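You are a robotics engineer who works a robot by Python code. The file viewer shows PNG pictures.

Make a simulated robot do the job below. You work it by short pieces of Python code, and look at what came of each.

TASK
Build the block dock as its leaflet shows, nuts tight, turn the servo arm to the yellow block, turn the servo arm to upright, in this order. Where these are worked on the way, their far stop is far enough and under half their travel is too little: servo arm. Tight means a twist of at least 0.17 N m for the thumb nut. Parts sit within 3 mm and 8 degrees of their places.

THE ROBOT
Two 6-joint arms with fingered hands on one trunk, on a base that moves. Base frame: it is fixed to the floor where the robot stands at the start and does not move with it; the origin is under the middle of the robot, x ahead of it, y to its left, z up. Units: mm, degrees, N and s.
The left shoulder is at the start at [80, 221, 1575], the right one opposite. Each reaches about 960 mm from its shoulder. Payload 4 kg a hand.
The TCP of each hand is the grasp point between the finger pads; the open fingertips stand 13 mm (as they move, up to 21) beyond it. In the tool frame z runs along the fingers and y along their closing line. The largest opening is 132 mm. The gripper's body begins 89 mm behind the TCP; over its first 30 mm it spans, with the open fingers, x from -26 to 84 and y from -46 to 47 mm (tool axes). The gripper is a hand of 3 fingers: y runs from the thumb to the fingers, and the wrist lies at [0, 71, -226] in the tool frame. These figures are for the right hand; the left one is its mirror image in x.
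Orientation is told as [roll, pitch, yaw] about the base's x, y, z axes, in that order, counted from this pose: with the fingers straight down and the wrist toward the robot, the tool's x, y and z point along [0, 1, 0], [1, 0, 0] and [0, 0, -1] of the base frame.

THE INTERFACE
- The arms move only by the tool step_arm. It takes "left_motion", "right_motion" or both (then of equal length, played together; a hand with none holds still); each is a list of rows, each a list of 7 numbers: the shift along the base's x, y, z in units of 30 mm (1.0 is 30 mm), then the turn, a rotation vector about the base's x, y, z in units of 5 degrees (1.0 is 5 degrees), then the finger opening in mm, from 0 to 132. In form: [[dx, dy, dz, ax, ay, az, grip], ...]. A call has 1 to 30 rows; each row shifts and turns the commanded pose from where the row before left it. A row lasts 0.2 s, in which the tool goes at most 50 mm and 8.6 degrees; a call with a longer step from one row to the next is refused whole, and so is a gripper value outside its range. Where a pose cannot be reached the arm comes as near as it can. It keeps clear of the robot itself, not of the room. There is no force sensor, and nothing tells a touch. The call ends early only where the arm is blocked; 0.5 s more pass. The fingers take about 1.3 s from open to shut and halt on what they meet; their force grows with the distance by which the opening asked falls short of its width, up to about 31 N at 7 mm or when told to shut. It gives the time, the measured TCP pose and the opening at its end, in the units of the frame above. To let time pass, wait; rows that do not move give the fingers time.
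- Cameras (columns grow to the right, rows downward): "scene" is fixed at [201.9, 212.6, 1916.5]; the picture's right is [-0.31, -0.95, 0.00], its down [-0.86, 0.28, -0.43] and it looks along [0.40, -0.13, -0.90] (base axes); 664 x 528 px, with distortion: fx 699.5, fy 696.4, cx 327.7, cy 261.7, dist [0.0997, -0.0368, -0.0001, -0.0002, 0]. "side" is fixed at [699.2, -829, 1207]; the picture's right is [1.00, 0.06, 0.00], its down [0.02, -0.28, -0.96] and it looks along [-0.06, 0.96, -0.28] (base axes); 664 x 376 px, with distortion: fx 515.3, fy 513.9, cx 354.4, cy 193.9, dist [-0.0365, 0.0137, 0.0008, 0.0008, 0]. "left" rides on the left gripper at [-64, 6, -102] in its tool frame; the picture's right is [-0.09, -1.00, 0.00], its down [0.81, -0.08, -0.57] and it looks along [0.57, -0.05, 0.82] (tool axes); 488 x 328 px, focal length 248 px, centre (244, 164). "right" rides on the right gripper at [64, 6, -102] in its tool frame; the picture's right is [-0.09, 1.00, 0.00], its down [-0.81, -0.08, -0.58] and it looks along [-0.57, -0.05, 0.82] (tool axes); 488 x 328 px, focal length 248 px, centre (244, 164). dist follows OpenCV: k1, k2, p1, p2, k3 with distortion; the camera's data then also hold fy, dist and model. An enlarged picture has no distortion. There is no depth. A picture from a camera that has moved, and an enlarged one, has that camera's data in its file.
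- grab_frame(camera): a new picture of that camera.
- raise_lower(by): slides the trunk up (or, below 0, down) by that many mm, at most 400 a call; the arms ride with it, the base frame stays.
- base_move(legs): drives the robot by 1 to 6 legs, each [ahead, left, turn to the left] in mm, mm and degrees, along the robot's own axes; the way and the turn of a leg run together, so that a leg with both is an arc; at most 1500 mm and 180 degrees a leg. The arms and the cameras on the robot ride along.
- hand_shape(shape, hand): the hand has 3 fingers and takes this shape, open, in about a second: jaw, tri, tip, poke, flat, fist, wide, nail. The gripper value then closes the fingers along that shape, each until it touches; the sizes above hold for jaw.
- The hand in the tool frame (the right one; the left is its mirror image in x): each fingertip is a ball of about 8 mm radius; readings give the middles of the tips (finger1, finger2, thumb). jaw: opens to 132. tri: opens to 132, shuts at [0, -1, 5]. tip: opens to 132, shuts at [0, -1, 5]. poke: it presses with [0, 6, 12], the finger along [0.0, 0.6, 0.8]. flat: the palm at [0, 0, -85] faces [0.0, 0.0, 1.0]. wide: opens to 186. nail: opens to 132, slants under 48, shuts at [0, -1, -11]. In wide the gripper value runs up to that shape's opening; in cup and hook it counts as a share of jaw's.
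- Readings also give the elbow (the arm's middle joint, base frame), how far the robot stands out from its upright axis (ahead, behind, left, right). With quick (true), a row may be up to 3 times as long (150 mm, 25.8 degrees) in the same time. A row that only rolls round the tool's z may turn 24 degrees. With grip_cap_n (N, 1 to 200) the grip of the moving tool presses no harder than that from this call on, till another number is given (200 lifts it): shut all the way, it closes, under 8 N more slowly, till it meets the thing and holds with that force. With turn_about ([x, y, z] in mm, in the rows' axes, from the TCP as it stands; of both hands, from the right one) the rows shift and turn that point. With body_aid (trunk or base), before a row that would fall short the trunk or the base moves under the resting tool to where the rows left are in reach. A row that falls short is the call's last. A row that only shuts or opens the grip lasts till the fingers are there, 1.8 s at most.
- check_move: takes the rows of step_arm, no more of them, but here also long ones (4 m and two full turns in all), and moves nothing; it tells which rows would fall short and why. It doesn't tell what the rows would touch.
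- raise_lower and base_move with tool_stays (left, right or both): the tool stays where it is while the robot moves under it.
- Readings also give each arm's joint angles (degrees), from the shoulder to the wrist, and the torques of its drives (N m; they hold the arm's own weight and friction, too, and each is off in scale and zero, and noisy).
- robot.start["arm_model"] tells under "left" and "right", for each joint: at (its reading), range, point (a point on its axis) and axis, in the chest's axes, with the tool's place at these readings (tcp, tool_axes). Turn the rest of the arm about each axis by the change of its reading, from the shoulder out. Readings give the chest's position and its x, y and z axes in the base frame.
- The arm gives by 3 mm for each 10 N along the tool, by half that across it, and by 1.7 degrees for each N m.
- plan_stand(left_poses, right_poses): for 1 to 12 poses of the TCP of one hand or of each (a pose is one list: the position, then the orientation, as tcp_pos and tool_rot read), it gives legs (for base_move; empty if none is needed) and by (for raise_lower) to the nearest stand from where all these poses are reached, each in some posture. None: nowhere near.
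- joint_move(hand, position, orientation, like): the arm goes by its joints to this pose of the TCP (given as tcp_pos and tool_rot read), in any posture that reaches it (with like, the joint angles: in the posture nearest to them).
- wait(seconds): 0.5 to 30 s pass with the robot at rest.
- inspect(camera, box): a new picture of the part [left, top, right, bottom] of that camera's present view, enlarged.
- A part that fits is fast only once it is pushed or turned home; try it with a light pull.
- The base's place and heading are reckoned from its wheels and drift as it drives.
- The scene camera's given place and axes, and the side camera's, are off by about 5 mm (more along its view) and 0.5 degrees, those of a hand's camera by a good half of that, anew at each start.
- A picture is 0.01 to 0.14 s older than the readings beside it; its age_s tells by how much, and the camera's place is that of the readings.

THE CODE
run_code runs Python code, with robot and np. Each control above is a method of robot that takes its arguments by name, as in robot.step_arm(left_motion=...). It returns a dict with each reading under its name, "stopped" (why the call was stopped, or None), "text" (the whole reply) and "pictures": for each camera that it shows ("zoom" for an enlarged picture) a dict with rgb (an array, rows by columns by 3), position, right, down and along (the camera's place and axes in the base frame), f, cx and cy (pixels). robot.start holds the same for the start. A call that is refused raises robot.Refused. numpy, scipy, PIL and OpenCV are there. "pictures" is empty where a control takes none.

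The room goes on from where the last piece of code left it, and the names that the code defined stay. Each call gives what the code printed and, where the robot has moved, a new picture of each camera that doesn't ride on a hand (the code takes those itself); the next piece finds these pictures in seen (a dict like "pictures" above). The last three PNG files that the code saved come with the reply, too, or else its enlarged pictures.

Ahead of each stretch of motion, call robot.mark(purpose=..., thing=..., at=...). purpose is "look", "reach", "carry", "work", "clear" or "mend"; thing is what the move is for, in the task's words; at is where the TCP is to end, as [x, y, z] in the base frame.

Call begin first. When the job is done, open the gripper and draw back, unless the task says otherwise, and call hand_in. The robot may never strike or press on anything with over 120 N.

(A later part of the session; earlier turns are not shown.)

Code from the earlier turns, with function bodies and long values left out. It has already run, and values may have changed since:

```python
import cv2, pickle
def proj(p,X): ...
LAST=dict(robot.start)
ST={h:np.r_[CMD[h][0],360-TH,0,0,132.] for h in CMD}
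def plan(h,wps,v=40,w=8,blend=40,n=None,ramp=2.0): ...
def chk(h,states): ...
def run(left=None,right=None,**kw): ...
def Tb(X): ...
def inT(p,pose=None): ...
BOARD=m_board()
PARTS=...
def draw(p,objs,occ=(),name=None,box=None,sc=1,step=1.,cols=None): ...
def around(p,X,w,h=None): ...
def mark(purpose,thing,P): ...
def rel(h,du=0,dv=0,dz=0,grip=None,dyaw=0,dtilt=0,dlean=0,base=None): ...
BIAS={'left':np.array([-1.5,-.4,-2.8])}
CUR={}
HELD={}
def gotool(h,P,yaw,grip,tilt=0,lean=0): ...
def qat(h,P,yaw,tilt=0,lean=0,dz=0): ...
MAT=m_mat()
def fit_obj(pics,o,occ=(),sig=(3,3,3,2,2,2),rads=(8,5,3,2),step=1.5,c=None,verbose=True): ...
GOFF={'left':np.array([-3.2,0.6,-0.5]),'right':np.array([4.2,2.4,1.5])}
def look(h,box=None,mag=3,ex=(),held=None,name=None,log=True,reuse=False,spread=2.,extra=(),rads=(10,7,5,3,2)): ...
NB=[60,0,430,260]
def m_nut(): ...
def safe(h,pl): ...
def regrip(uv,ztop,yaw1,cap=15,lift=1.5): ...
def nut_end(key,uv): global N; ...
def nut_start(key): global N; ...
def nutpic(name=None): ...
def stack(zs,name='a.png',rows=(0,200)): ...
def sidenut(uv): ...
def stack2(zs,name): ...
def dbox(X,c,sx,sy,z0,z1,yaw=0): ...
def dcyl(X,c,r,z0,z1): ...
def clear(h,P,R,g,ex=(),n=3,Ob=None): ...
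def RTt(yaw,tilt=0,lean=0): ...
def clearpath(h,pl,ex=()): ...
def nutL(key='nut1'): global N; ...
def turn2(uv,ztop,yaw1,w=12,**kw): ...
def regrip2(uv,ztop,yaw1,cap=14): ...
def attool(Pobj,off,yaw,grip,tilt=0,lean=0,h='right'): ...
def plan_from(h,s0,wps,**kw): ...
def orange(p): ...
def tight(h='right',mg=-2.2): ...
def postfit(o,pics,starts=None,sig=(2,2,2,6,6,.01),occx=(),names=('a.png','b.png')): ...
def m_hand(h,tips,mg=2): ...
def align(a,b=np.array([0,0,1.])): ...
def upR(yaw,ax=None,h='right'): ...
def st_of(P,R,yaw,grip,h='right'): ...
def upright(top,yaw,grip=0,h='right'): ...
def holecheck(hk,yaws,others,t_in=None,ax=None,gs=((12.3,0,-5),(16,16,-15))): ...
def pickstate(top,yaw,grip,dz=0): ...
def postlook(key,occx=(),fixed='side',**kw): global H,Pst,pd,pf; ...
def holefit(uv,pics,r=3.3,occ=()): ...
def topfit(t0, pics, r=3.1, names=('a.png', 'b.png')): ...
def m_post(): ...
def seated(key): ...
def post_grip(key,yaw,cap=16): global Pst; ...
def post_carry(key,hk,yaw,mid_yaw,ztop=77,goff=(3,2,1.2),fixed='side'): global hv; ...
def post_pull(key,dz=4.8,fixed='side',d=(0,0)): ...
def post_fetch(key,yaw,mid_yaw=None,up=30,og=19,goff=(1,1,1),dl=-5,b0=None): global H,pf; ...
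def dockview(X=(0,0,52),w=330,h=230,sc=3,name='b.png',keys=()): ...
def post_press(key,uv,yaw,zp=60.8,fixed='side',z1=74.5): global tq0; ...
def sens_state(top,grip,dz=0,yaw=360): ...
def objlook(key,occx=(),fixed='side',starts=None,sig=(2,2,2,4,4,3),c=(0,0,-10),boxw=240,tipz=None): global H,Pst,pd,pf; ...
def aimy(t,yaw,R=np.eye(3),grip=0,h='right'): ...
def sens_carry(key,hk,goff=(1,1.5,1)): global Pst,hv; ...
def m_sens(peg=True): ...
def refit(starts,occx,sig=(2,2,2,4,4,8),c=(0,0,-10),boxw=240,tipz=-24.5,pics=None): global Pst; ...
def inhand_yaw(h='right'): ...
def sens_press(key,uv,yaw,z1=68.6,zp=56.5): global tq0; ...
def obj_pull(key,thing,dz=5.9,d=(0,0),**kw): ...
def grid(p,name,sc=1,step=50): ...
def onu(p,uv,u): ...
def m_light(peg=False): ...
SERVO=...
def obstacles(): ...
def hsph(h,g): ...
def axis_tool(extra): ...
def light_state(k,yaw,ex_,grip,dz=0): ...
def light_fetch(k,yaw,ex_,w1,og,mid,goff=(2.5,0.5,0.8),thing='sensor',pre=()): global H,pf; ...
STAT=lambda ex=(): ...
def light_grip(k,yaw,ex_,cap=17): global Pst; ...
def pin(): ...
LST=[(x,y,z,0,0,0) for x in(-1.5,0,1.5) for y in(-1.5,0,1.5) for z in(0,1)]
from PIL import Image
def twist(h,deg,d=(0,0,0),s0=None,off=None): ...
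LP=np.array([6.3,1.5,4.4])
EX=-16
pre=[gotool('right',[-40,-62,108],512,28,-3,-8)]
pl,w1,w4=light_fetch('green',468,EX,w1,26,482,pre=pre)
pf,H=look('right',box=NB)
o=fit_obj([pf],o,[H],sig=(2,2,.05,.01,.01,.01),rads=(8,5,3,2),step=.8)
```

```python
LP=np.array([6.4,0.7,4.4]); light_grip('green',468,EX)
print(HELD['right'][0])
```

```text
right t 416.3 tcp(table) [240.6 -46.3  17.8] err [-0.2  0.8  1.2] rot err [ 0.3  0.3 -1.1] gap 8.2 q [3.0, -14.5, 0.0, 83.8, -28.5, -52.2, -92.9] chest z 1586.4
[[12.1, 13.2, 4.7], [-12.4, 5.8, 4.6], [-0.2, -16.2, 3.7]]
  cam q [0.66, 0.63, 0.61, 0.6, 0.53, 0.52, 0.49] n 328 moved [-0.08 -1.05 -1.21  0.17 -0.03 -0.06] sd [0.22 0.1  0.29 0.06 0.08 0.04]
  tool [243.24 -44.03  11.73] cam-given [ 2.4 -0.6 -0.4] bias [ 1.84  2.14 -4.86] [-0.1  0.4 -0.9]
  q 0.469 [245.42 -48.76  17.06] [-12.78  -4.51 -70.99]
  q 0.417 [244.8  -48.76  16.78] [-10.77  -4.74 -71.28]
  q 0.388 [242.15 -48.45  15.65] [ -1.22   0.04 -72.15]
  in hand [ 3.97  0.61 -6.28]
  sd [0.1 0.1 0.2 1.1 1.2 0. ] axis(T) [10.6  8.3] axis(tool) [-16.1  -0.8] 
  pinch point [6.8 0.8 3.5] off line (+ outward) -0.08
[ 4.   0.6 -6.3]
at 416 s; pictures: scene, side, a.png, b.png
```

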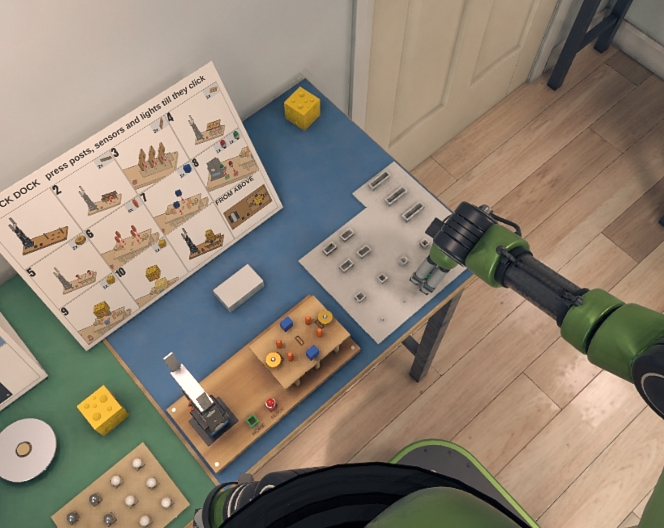

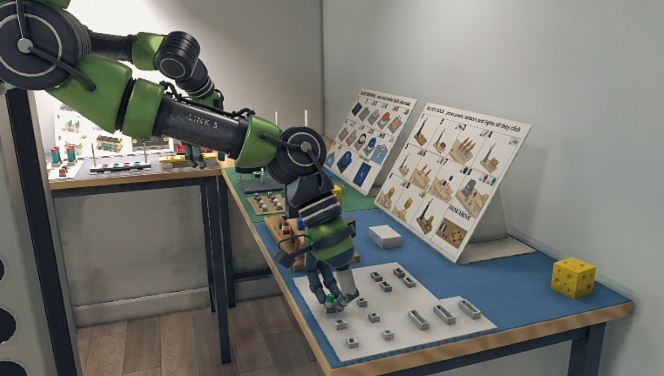

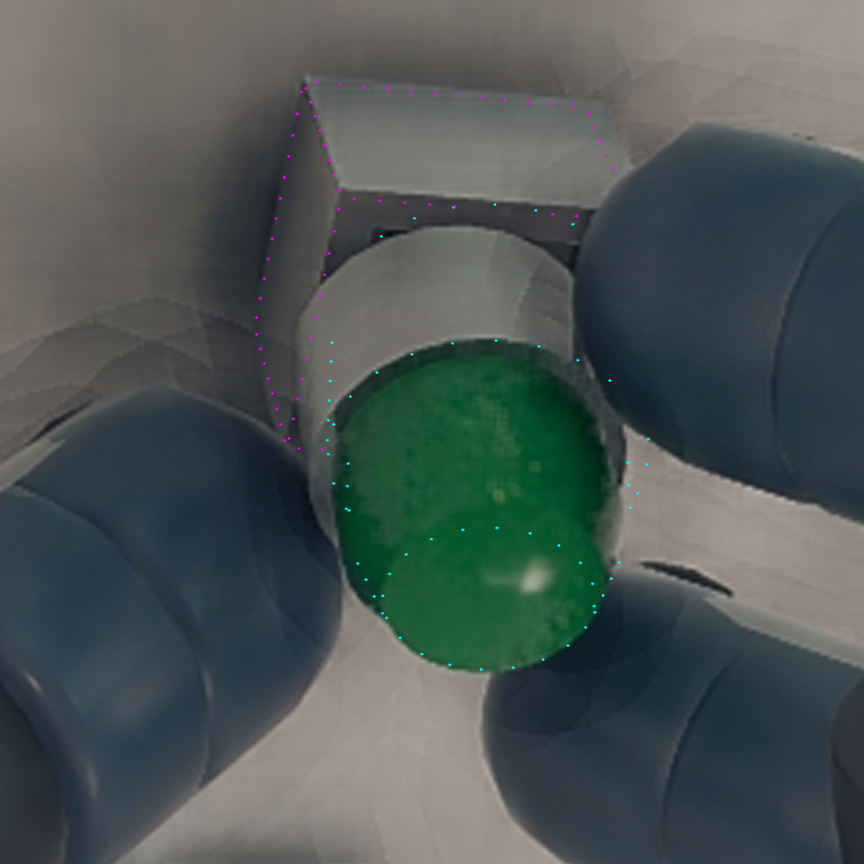

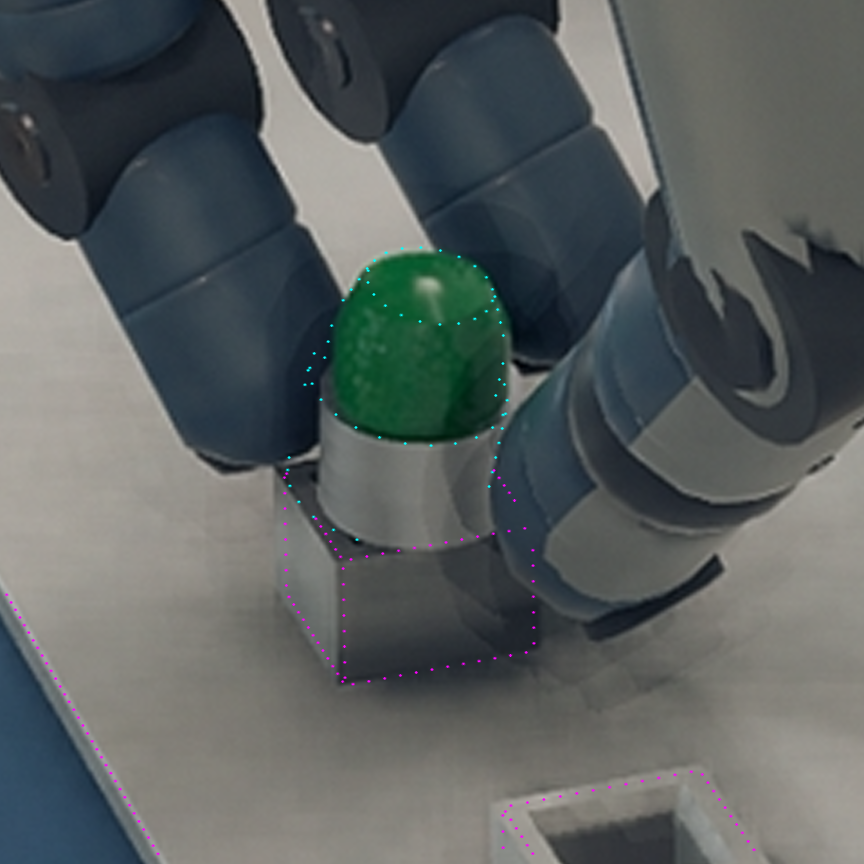

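```python
run(right=np.array([ST['right']]*2)); print(LAST['right_fingertips'])
def fromworld(o): 
    H=CUR['right'][1]; HELD['right']=(H.R.T@(o.t-H.t),H.R.T@o.R)
fromworld(PARTS['green'])
objlook('green',[MAT],sig=(1.5,1.5,1,2,2,.01),c=(0,0,-18),starts=[(a,b,0,0,0,0) for a in(-1,0,1) for b in(-1,0,1)]); pin()
```

```text
right t 418.0 tcp(table) [240.3 -46.5  17.9] err [-0.4  1.1  1.3] rot err [ 0.2  0.2 -1. ] gap 7.5 q [2.9, -14.5, 0.0, 83.9, -28.5, -52.3, -92.7] chest z 1586.4
[[12.1, 13.2, 4.7], [-11.5, -2.2, 1.2], [0.2, -11.2, 2.6]]
  cam q [0.67, 0.63, 0.62, 0.6, 0.57, 0.53, 0.46] n 309 moved [-0.03 -0.99 -1.2   0.18 -0.04 -0.06] sd [0.2  0.09 0.27 0.06 0.07 0.04]
  tool [243.01 -44.21  11.84] cam-given [ 2.5 -0.5 -0.4] bias [ 1.61  1.96 -4.75] [-0.1  0.4 -0.9]
  q 0.651 [242.74 -51.07  18.79] [4.46 0.63 0.03]
  q 0.651 [242.74 -51.07  18.79] [4.45 0.63 0.05]
  q 0.651 [242.74 -51.07  18.79] [4.45 0.62 0.  ]
  in hand [ 4.95  3.89 -7.47]
  sd [0.1 0.1 0.1 0.6 0.7 0. ] axis(T) [ 0.6 -4.5] axis(tool) [-7.2 12.7] 
  pinch point [6.2 1.6 2.4] off line (+ outward) -0.06
at 418 s; pictures: scene, side, a.png, b.png
```

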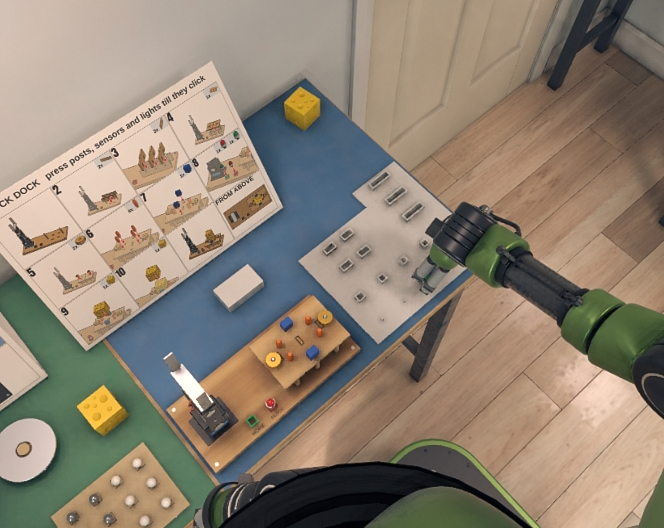

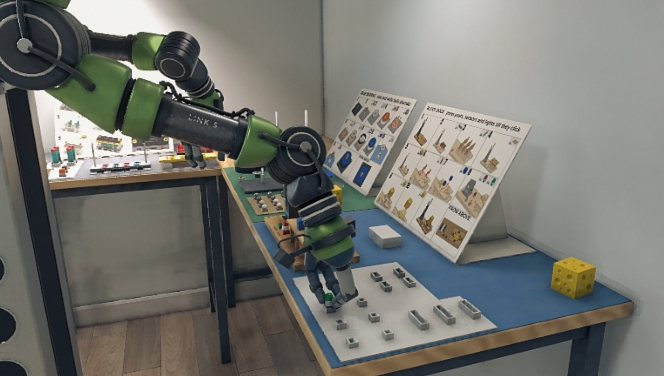

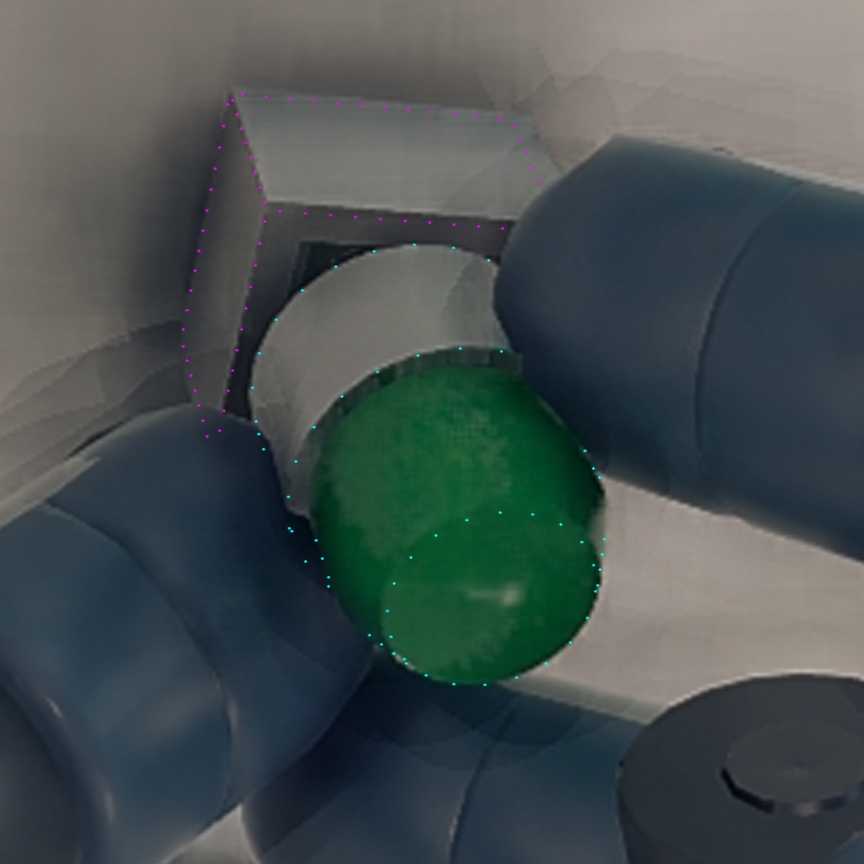

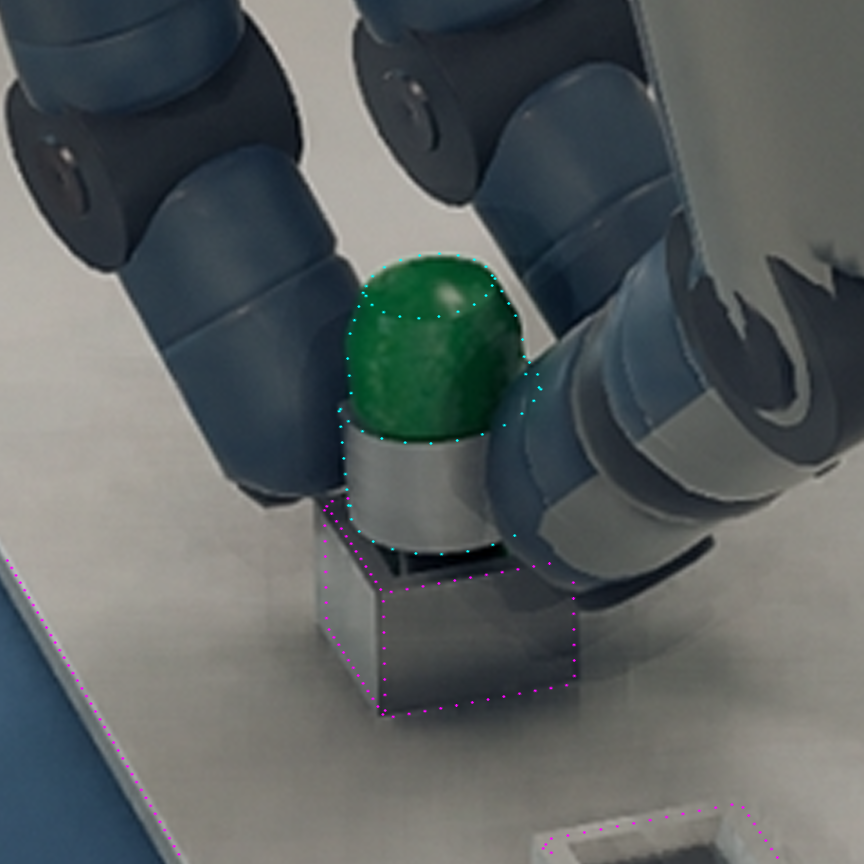

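```python
print(np.degrees(axis_tool(EX)[:2]))
BIAS['right']=np.array([1.8,2.0,-4.3])
for yaw in (500,508,515,523):
    s=upright([-134.8,-42.3,28.],yaw); P=Tb(s[:3])+BIAS['right']; R=RTt(*s[3:6])
    Ob=obstacles(); Ob.update({'sv%d'%i:(lambda X,b=b:dbox(X,*b)) for i,b in enumerate(SERVO)})
    print(yaw,s[3:6].round(1),qat('right',Tb(s[:3]),*s[3:6]),clear('right',P,R,(13,-2,-11.2),('green','board','table','servo'),6,Ob))
w1=rel('right',0,0,50)
w2=upright([130,-60,112],482); w3=upright([-70,-62,116],510); w4=upright([-131,-44,85],513); w5=upright([-134.8,-42.3,41.5],513)
pl=plan('right',[w1,w2,w3,w4,w5],v=34,w=8,blend=[22,60,22,18],ramp=3); chk('right',pl); clearpath('right',pl,('green','table')); safe('right',pl)
tips=np.array([Tb(s[:3])+BIAS['right']+RTt(*s[3:6])@(HELD['right'][0]+HELD['right'][1]@[0,0,-26]) for s in pl]); print(tips.round(0).tolist())
```

```text
[-11.5  12. ]
500 [500.1  -7.  -12.6] [-52.  18.  48. -31. -63. -74.] [(-1.3, 'sockG'), (0.5, 'sv7'), (4.5, 'sv1'), (7.7, 'sv0'), (8.7, 'sv3'), (10.5, 'sv5')]
508 [508.1  -7.  -12.7] [-51.  17.  49. -31. -59. -81.] [(-1.1, 'sockG'), (2.8, 'sv7'), (5.6, 'sv1'), (5.7, 'sv3'), (7.4, 'sv0'), (7.7, 'sv2')]
515 [515.1  -6.9 -12.7] [-51.  17.  49. -30. -56. -88.] [(-1.2, 'sockG'), (3.8, 'sv3'), (4.5, 'sv7'), (5.3, 'sv2'), (6.7, 'sv1'), (7.8, 'sv0')]
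523 [523.1  -6.9 -12.7] [-50.  17.  49. -28. -52. -97.] [(-1.4, 'sockG'), (3.0, 'sv3'), (3.2, 'sv2'), (6.3, 'sv7'), (7.7, 'sv1'), (8.8, 'sv4')]
right 18 rows; qmin [-51. -18.   0.  55. -29. -76. -98.] qmax [  3.  15.   0. 101. -26. -53. -88.] maxstep 9.0
  clear [('servo', (5.3, 17)), ('sockG', (8.5, 17)), ('board', (17.7, 17)), ('red', (22.9, 17)), ('sB', (30.7, 10))]
[[243.0, -49.0, -1.0], [243.0, -49.0, 15.0], [237.0, -50.0, 40.0], [211.0, -52.0, 56.0], [181.0, -55.0, 67.0], [151.0, -58.0, 76.0], [120.0, -59.0, 83.0], [89.0, -60.0, 86.0], [58.0, -61.0, 87.0], [26.0, -61.0, 88.0], [-5.0, -61.0, 89.0], [-37.0, -62.0, 89.0], [-68.0, -61.0, 88.0], [-97.0, -54.0, 76.0], [-124.0, -46.0, 61.0], [-133.0, -43.0, 37.0], [-134.0, -42.0, 21.0], [-135.0, -42.0, 16.0]]
at 418 s; pictures: none, as the robot has not moved
```

```python
w4=upright([-118,-48,84],512); w5=upright([-124,-45,56],513)
pl=plan('right',[w1,w2,w3,w4,w5],v=34,w=8,blend=[22,60,22,14],ramp=3); chk('right',pl); clearpath('right',pl,('green','table')); safe('right',pl)
mark('carry','green light',upright([-134.8,-42.3,28.],513)[:3]); run(right=pl); print(LAST['right_fingertips'])
GOFF['right']=np.array([4,0,1.]); OCC=[BOARD,PARTS['deck'],PARTS['red']]
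Pst=m_light(); Pst.cone(0,0,-24,-18,4,4).cone(0,0,-26,-24,2.6,4)
objlook('green',OCC,sig=(2,2,2,5,5,.01),c=(0,0,-9),starts=LST+[(0,0,0,a,b,0) for a in(-3,3) for b in(-3,3)],tipz=-26,boxw=270)
```

```text
right 17 rows; qmin [-51. -18.   0.  62. -28. -76. -98.] qmax [  3.  12.   0. 100. -26. -53. -91.] maxstep 8.0
  clear [('red', (18.6, 16)), ('servo', (19.4, 16)), ('sockG', (22.1, 16)), ('sockR', (29.9, 16)), ('sB', (30.8, 10))]
right t 422.0 tcp(table) [-131.6  -42.4   54. ] err [-0.1  1.5  1.2] rot err [-0.3  0.1 -0.9] gap 5.9 q [-51.2, 11.7, 0.0, 62.3, -28.2, -64.6, -89.9] chest z 1585.5
[[12.6, 10.1, 3.8], [-11.5, -2.2, 1.2], [0.0, -9.9, 2.7]]
  cam q [0.54, 0.54, 0.54, 0.53, 0.36, 0.33, 0.14] n 316 moved [ 1.21 -1.64 -0.67  0.2   0.03 -0.06] sd [0.26 0.23 0.3  0.1  0.11 0.09]
  tool [-128.47  -42.02   47.13] cam-given [ 5.2 -1.6  0.3] bias [ 1.59  0.33 -5.72] [-0.  -0.1 -0.8]
  q 0.678 [-123.26  -43.3    55.05] [-2.61  2.24 45.87]
  q 0.678 [-123.28  -43.29   55.03] [-2.7   2.21 45.9 ]
  q 0.678 [-123.25  -43.3    55.05] [-2.61  2.24 45.82]
  in hand [ 4.24  0.59 -8.56]
  sd [0.2 0.1 0.2 0.7 0.8 0. ] axis(T) [-0.3  3.4] axis(tool) [-8.6  9.6] ('tip', array([-123.1,  -44.8,   29.1]))
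at 422 s; pictures: scene, side, a.png, b.png
```

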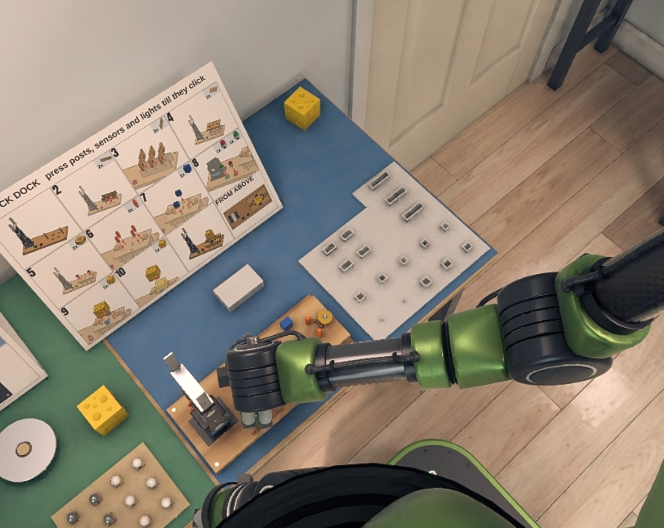

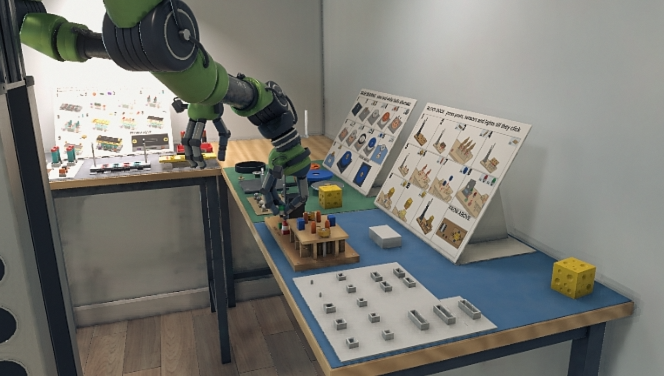

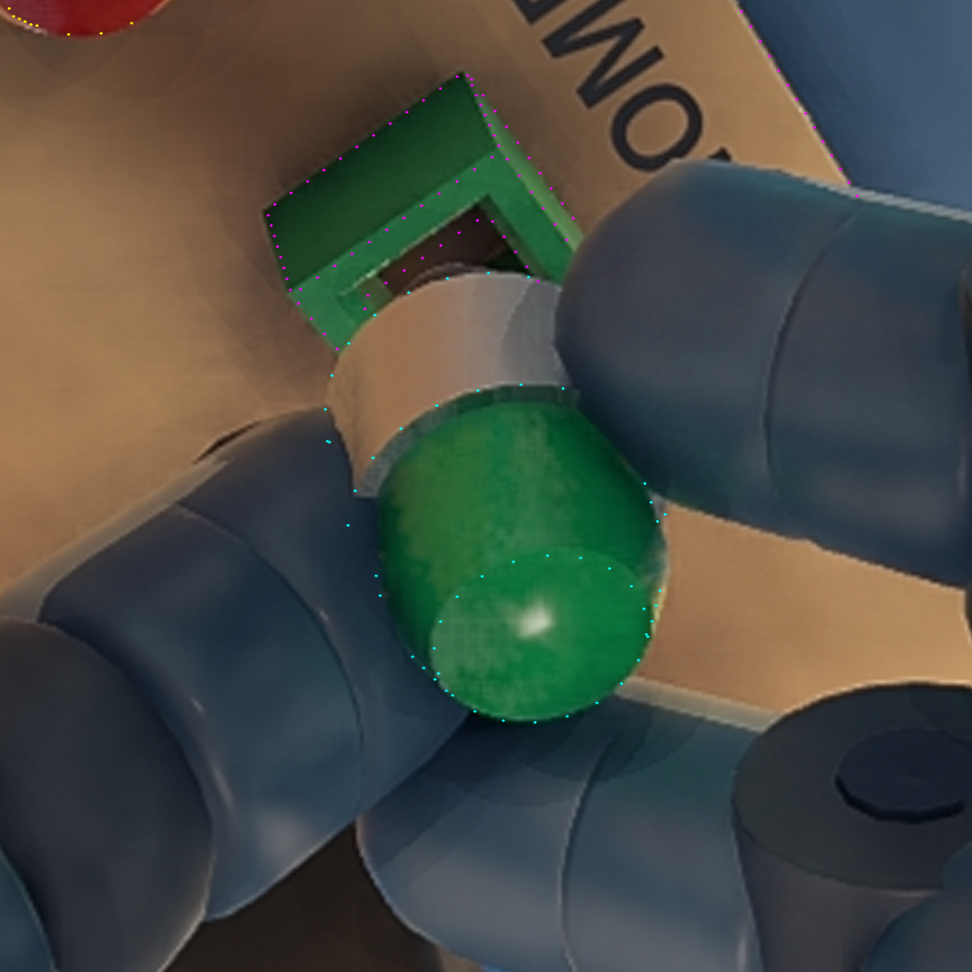

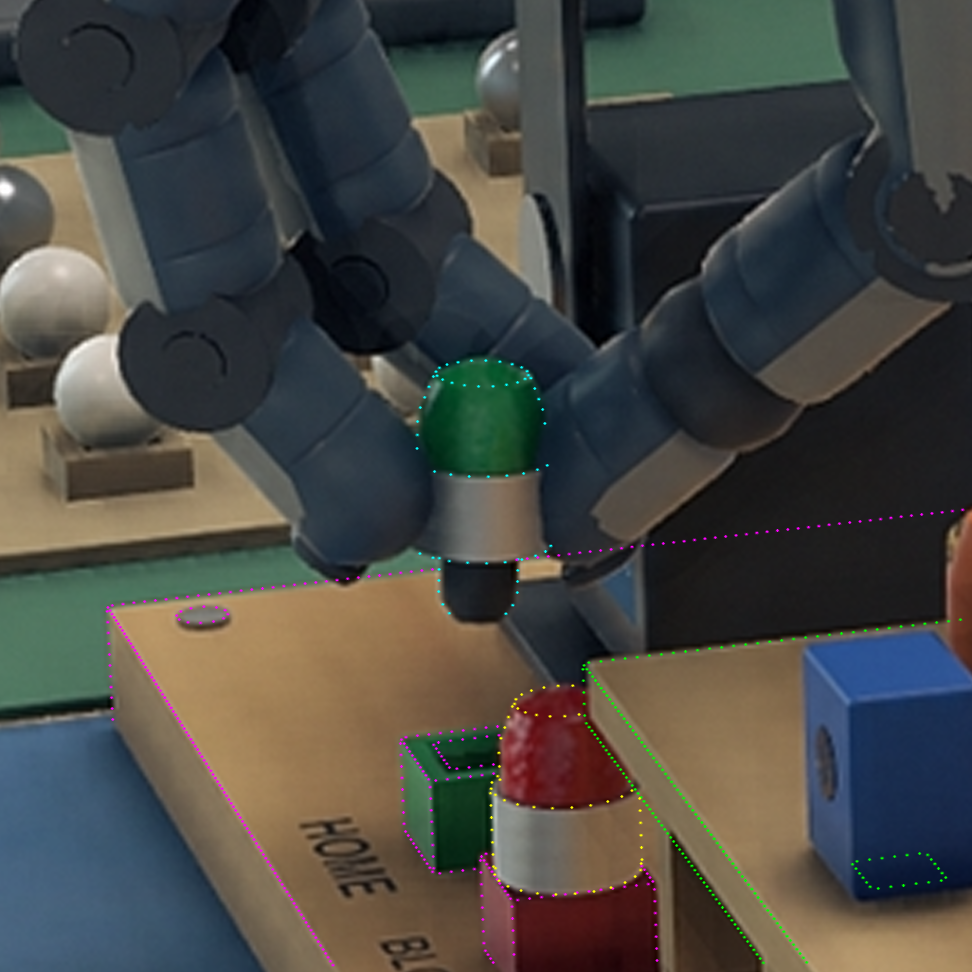

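```python
Ob=obstacles(); Ob.update({'sv%d'%i:(lambda X,b=b:dbox(X,*b)) for i,b in enumerate(SERVO)})
for yaw in (505,510,515,520,525):
  for z in (40,27):
    s=upright([-134.8,-42.3,z],yaw); P=Tb(s[:3])+BIAS['right']; R=RTt(*s[3:6])
    print(yaw,z,s[3:6].round(1),clear('right',P,R,(10.1,-2.2,-9.9),('green','board','table','servo'),6,Ob))
r=robot.inspect(camera='scene',box=[160,320,300,450]); Image.fromarray(r['pictures']['zoom']['rgb']).resize((1000,928),Image.LANCZOS).save('a.png')
sp=hsph('right',(10.1,-2.2,-9.9)); Hh=CUR['right'][1]; X=sp[:,:3]@Hh.R.T+Hh.t
q=inT(dict(r['pictures']['zoom'],cam='scene')); im=q['rgb'].copy()
for x,rr in zip(X,sp[:,3]):
    c=proj(q,x); d=(x-q['position'])@q['along']; cv2.circle(im,(int(c[0]),int(c[1])),int(rr*q['f']/d),(255,255,0),1)
Image.fromarray(im).resize((1000,int(1000*im.shape[0]/im.shape[1])),Image.LANCZOS).save('b.png')
```

```text
505 40 [505.   -8.8  -9.8] [(6.6, 'sockG'), (8.2, 'sv0'), (9.2, 'sv3'), (11.0, 'sv2'), (12.0, 'sv7'), (14.2, 'sv4')]
505 27 [505.   -8.8  -9.8] [(-4.3, 'sockG'), (5.6, 'sv1'), (8.2, 'sv0'), (8.3, 'sv2'), (8.5, 'sv3'), (11.5, 'sv7')]
510 40 [510.   -8.8  -9.8] [(6.6, 'sockG'), (8.7, 'sv0'), (9.6, 'sv3'), (10.9, 'sv2'), (14.1, 'sv7'), (14.6, 'sv4')]
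510 27 [510.   -8.8  -9.8] [(-4.3, 'sockG'), (6.3, 'sv1'), (8.2, 'sv2'), (8.7, 'sv0'), (9.0, 'sv3'), (13.6, 'sv7')]
515 40 [515.   -8.8  -9.8] [(6.5, 'sockG'), (9.4, 'sv0'), (10.4, 'sv3'), (11.1, 'sv2'), (13.9, 'sv4'), (16.0, 'sv7')]
515 27 [515.   -8.8  -9.8] [(-4.4, 'sockG'), (7.0, 'sv1'), (8.4, 'sv2'), (9.4, 'sv0'), (9.8, 'sv3'), (14.1, 'sv4')]
520 40 [520.   -8.8  -9.7] [(6.4, 'sockG'), (10.4, 'sv0'), (10.7, 'sv3'), (11.6, 'sv4'), (11.7, 'sv2'), (17.4, 'sv1')]
520 27 [520.   -8.8  -9.7] [(-4.6, 'sockG'), (7.6, 'sv3'), (7.8, 'sv1'), (9.1, 'sv2'), (10.4, 'sv0'), (11.8, 'sv4')]
525 40 [525.   -8.8  -9.7] [(6.3, 'sockG'), (9.0, 'sv3'), (9.5, 'sv4'), (11.5, 'sv0'), (12.6, 'sv2'), (17.1, 'sv1')]
525 27 [525.   -8.8  -9.7] [(-4.8, 'sockG'), (5.4, 'sv3'), (7.6, 'sv2'), (7.8, 'sv1'), (9.7, 'sv4'), (11.5, 'sv0')]
at 422 s; pictures: a.png, b.png
```

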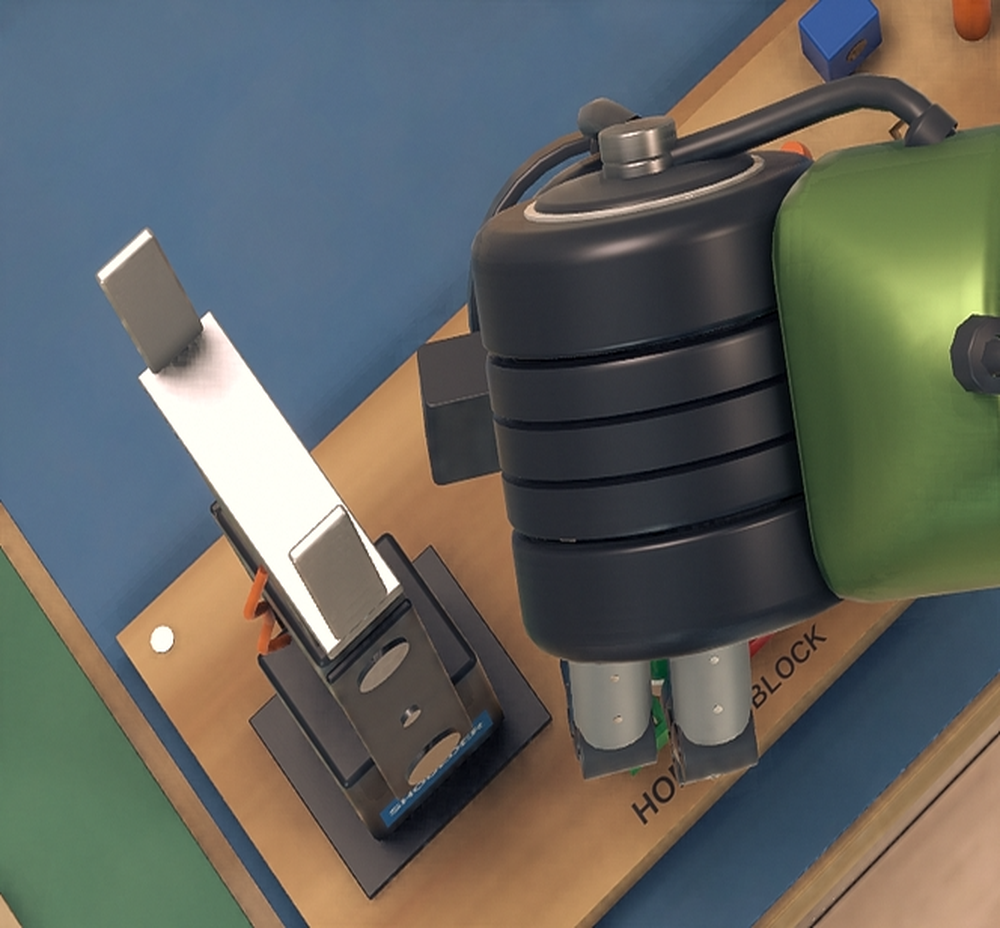

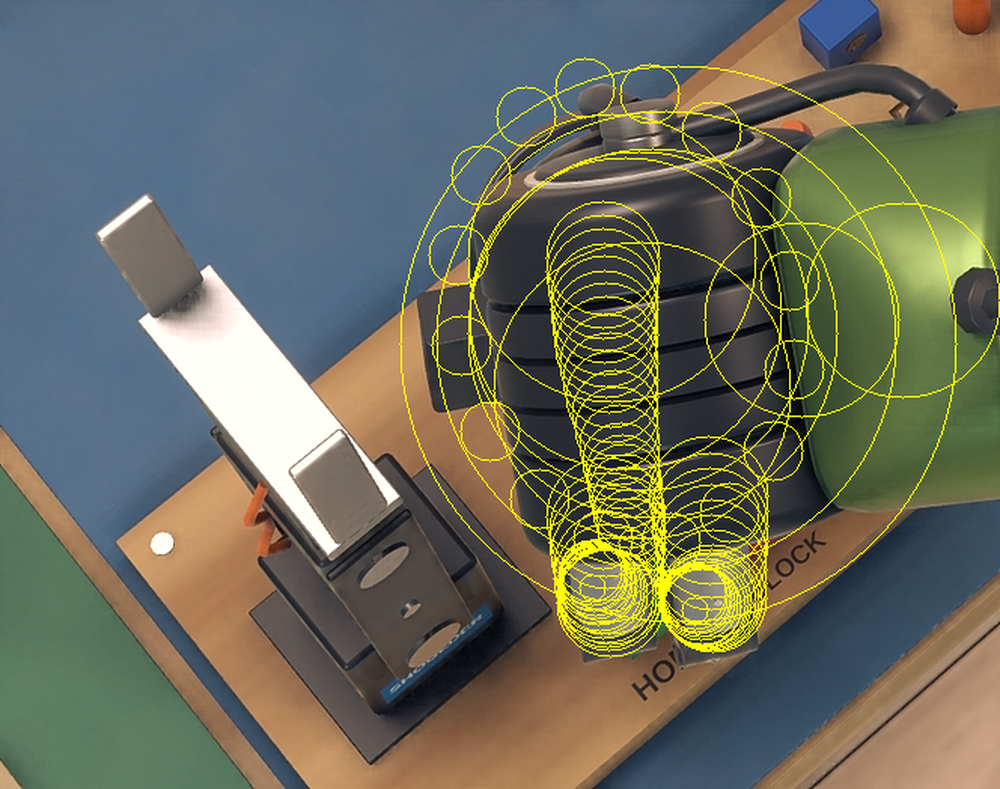

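```python
a=upright([-134.8,-42.3,45],516); b=upright([-134.8,-42.3,38.5],517)
pl=plan('right',[a,b],v=9,w=3,blend=5,ramp=1.5); mark('carry','green light',upright([-134.8,-42.3,28.],517)[:3]); run(right=pl); print(LAST['right_fingertips'])
objlook('green',OCC,sig=(2,2,2,3,3,.01),c=(0,0,-9),starts=LST,tipz=-26,boxw=270)
```

```text
right t 423.8 tcp(table) [-143.2  -41.    37.7] err [0.3 1.5 1.3] rot err [-0.3  0.2 -1.1] gap 5.9 q [-53.0, 13.0, 0.0, 57.3, -32.3, -58.9, -87.0] chest z 1585.5
[[12.6, 10.1, 3.8], [-11.5, -2.2, 1.2], [0.0, -9.9, 2.7]]
  cam q [0.55, 0.55, 0.54, 0.37, 0.34, 0.3, 0.15] n 277 moved [-0.35 -1.65 -1.68  0.18  0.21 -0.05] sd [0.28 0.2  0.3  0.11 0.14 0.12]
  tool [-140.15  -39.75   31.53] cam-given [ 3.7 -1.6 -0.7] bias [ 1.6   1.46 -4.88] [-0.1 -0.1 -1. ]
  q 0.681 [-135.07  -41.12   38.99] [-0.14 -0.4  49.16]
  q 0.676 [-135.01  -41.1    39.01] [-0.16 -0.08 49.19]
  q 0.675 [-135.01  -41.11   39.01] [-0.15 -0.08 49.19]
  in hand [ 4.01  0.58 -8.18]
  sd [0.2 0.1 0.2 0.8 0.9 0. ] axis(T) [-0.4 -0.2] axis(tool) [-8.9  9.9] ('tip', array([-134.9,  -41. ,   13. ]))
at 424 s; pictures: scene, side, a.png, b.png
```

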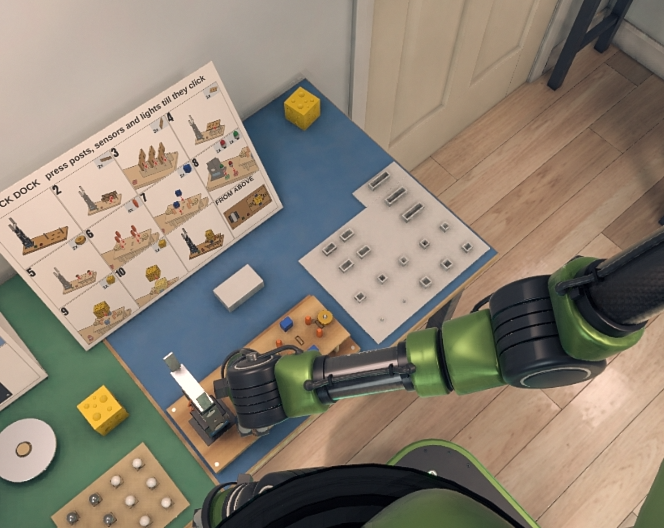

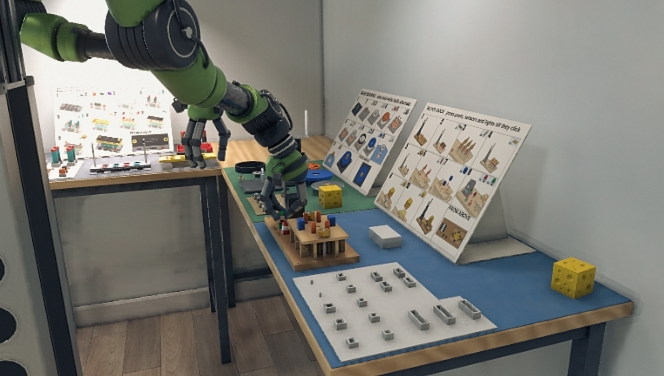

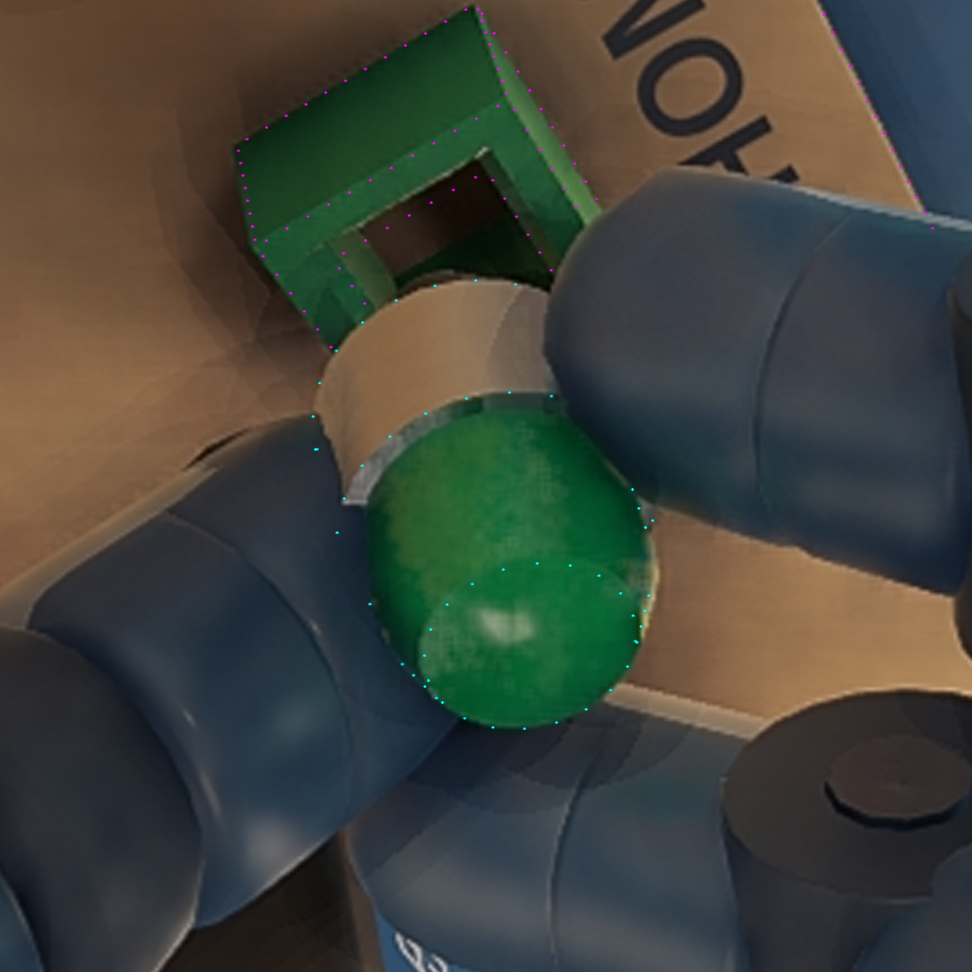

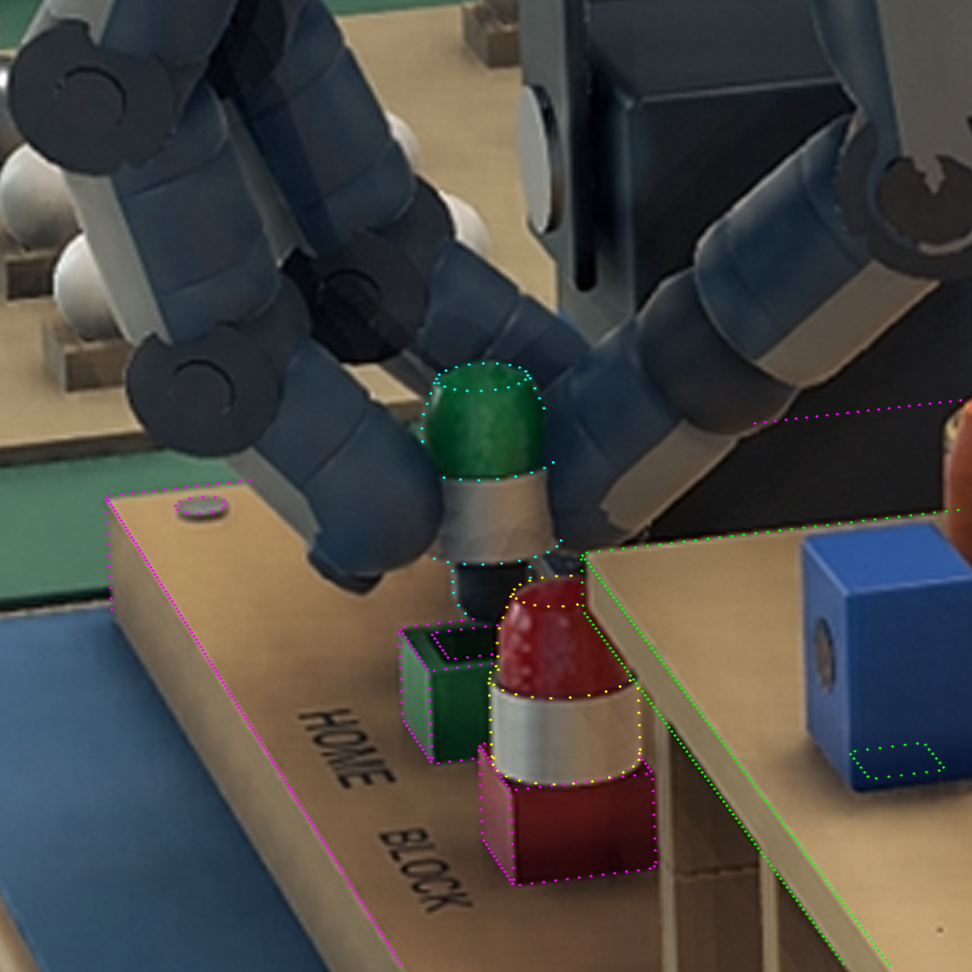

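```python
a=rel('right',0.3,-1.2,-2.5); b=twist('right',-7,(0,0,-8.5),s0=a)
pl=plan('right',[a,b],v=2.2,w=2,blend=0.5,ramp=1); print(len(pl)); mark('work','green light',b[:3]); tq0=np.array(LAST['right_joint torques'])
run(right=pl); print(LAST['right_fingertips'],np.array(LAST['right_joint torques'])-tq0)
objlook('green',OCC,sig=(2,2,2,2,2,.01),c=(0,0,-9),starts=[(0,0,z,0,0,0) for z in(0,-1,1,2)],tipz=-26,boxw=270)
```

```text
7
right t 425.5 tcp(table) [-142.   -42.3   29.4] err [-0.5  0.7  4. ] rot err [ 0.1  0.1 -0.7] gap 6.0 q [-53.6, 14.1, 0.0, 54.2, -33.8, -60.6, -78.9] chest z 1585.8
[[12.6, 10.1, 3.8], [-11.5, -2.2, 1.2], [0.0, -9.9, 2.7]] [-0.2 -3.   0.2 -2.7  0.1 -0.4 -0.1]
  cam q [0.51, 0.51, 0.33, 0.29, 0.29, 0.27, 0.14] n 268 moved [ 0.93 -1.65 -1.15  0.11  0.08  0.13] sd [0.26 0.17 0.32 0.1  0.13 0.12]
  tool [-139.9   -40.13   24.1 ] cam-given [ 4.9 -1.6 -0.2] bias [ 1.36  1.67 -1.31] [ 0.1  0.3 -0.5]
  q 0.653 [-135.35  -42.04   32.32] [-0.93  0.08 42.66]
  q 0.653 [-135.34  -42.04   32.33] [-0.92  0.09 42.66]
  q 0.653 [-135.34  -42.04   32.33] [-0.91  0.09 42.67]
  in hand [ 3.52  0.87 -8.88]
  sd [0.2 0.1 0.2 0.9 0.8 0. ] axis(T) [-0.6  0.7] axis(tool) [-9.9  9.3] ('tip', array([-135.1,  -42.4,    6.3]))
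at 426 s; pictures: scene, side, a.png, b.png
```

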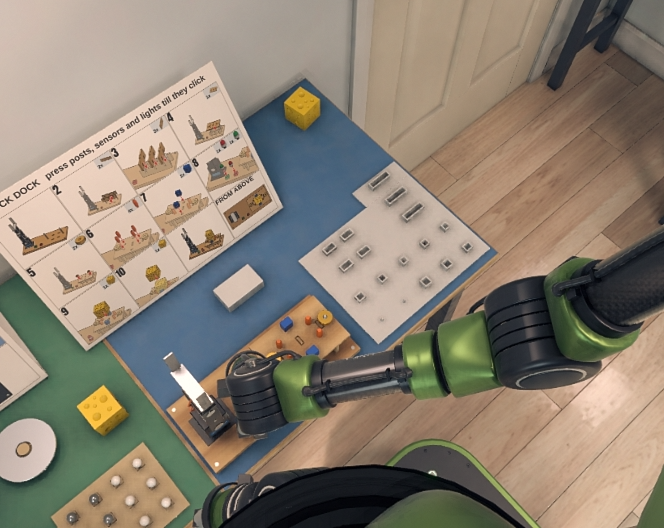

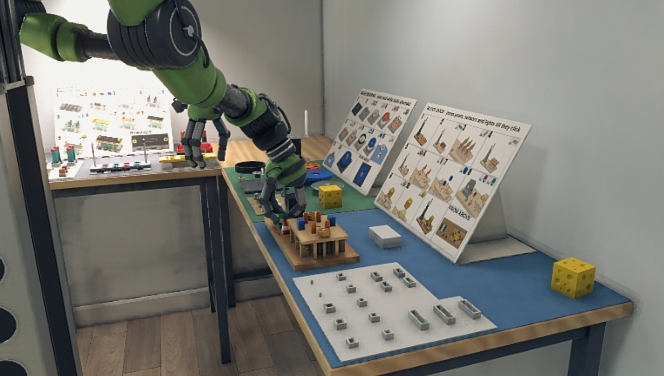

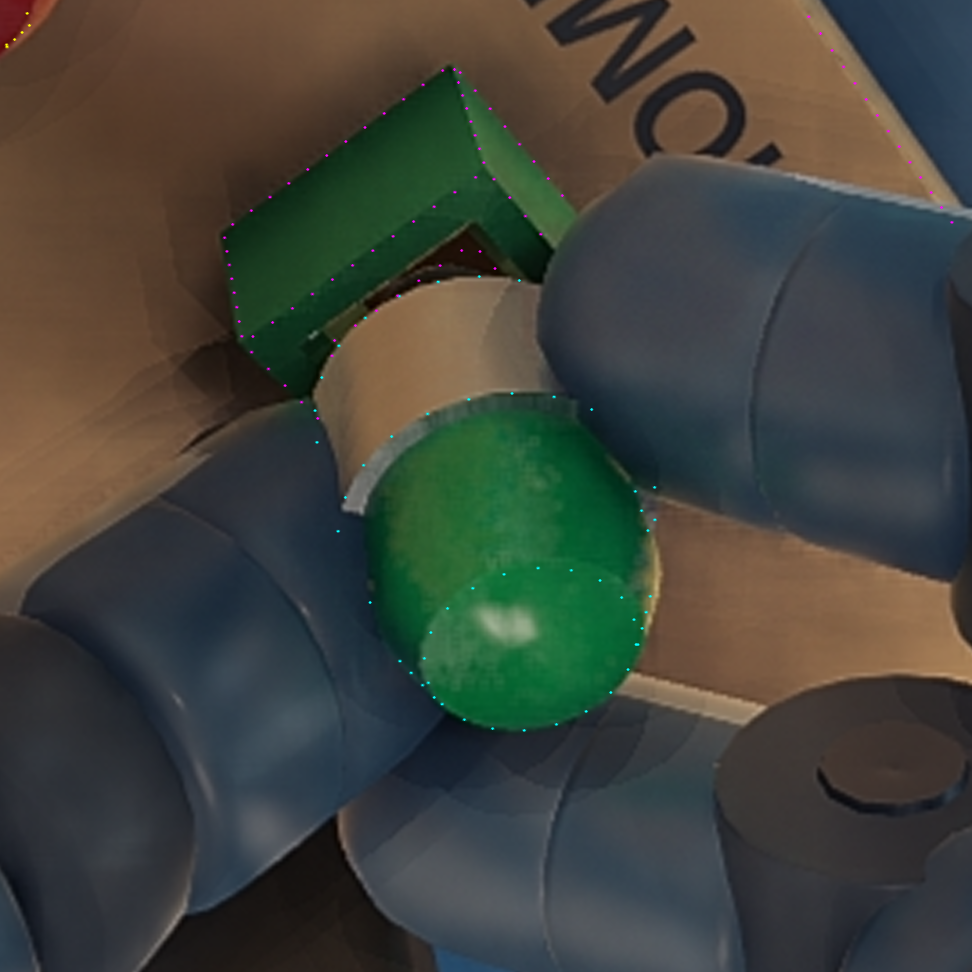

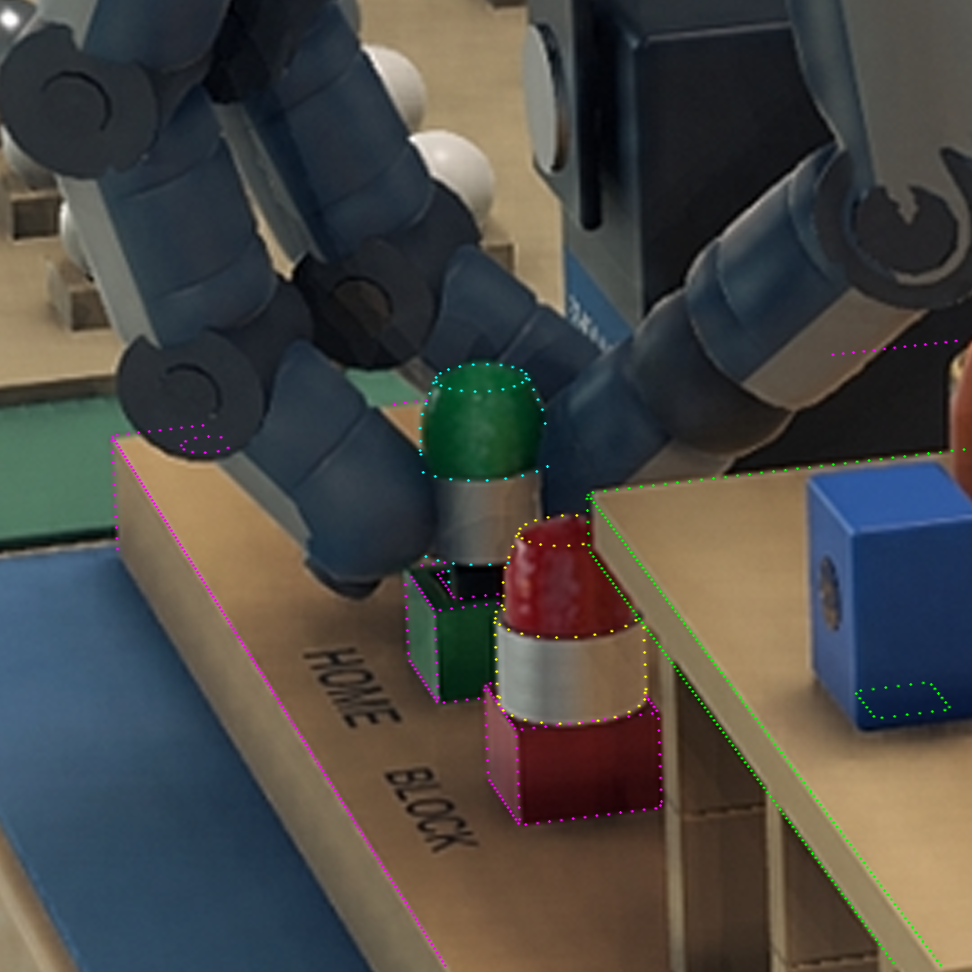

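```python
g=twist('right',8,(0.4,0,-3.2))
pl=plan('right',[g],v=1.3,w=2.2,ramp=1)
mark('work','green light',g[:3]); run(right=pl); print(LAST['right_fingertips'],np.array(LAST['right_joint torques'])-tq0)
objlook('green',OCC,sig=(2,2,2,2,2,.01),c=(0,0,-9),starts=[(0,0,z,0,0,0) for z in(0,-1,-2,1,2)],tipz=-26.,boxw=270)
```

```text
right t 426.9 tcp(table) [-143.2  -43.4   25.8] err [-0.9  2.1  3.6] rot err [-0.1 -0.  -1.1] gap 5.9 q [-53.0, 13.9, 0.0, 53.8, -33.3, -56.0, -86.0] chest z 1585.7
[[12.6, 10.1, 3.8], [-11.5, -2.2, 1.2], [0.0, -9.9, 2.7]] [ 0.1 -3.5 -0.3 -3.6  0.2 -0.2 -0.2]
  cam q [0.57, 0.57, 0.57, 0.45, 0.27, 0.24, 0.2] n 239 moved [ 1.51 -1.81 -0.45  0.19  0.21 -0.09] sd [0.23 0.17 0.26 0.1  0.13 0.13]
  tool [-140.    -40.81   19.93] cam-given [ 5.5 -1.8  0.6] bias [ 1.07  1.63 -2.28] [ 0.2  0.2 -1. ]
  q 0.694 [-134.57  -42.36   28.72] [ 0.49  0.36 50.13]
  q 0.694 [-134.57  -42.36   28.72] [ 0.5   0.37 50.14]
  q 0.694 [-134.56  -42.36   28.72] [ 0.51  0.37 50.15]
  in hand [ 4.15  0.91 -9.54]
  sd [0.2 0.1 0.2 1.  0.8 0. ] axis(T) [ 0.6 -0. ] axis(tool) [-8.4  9.2] ('tip', array([-134.8,  -42.3,    2.7]))
at 427 s; pictures: scene, side, a.png, b.png
```

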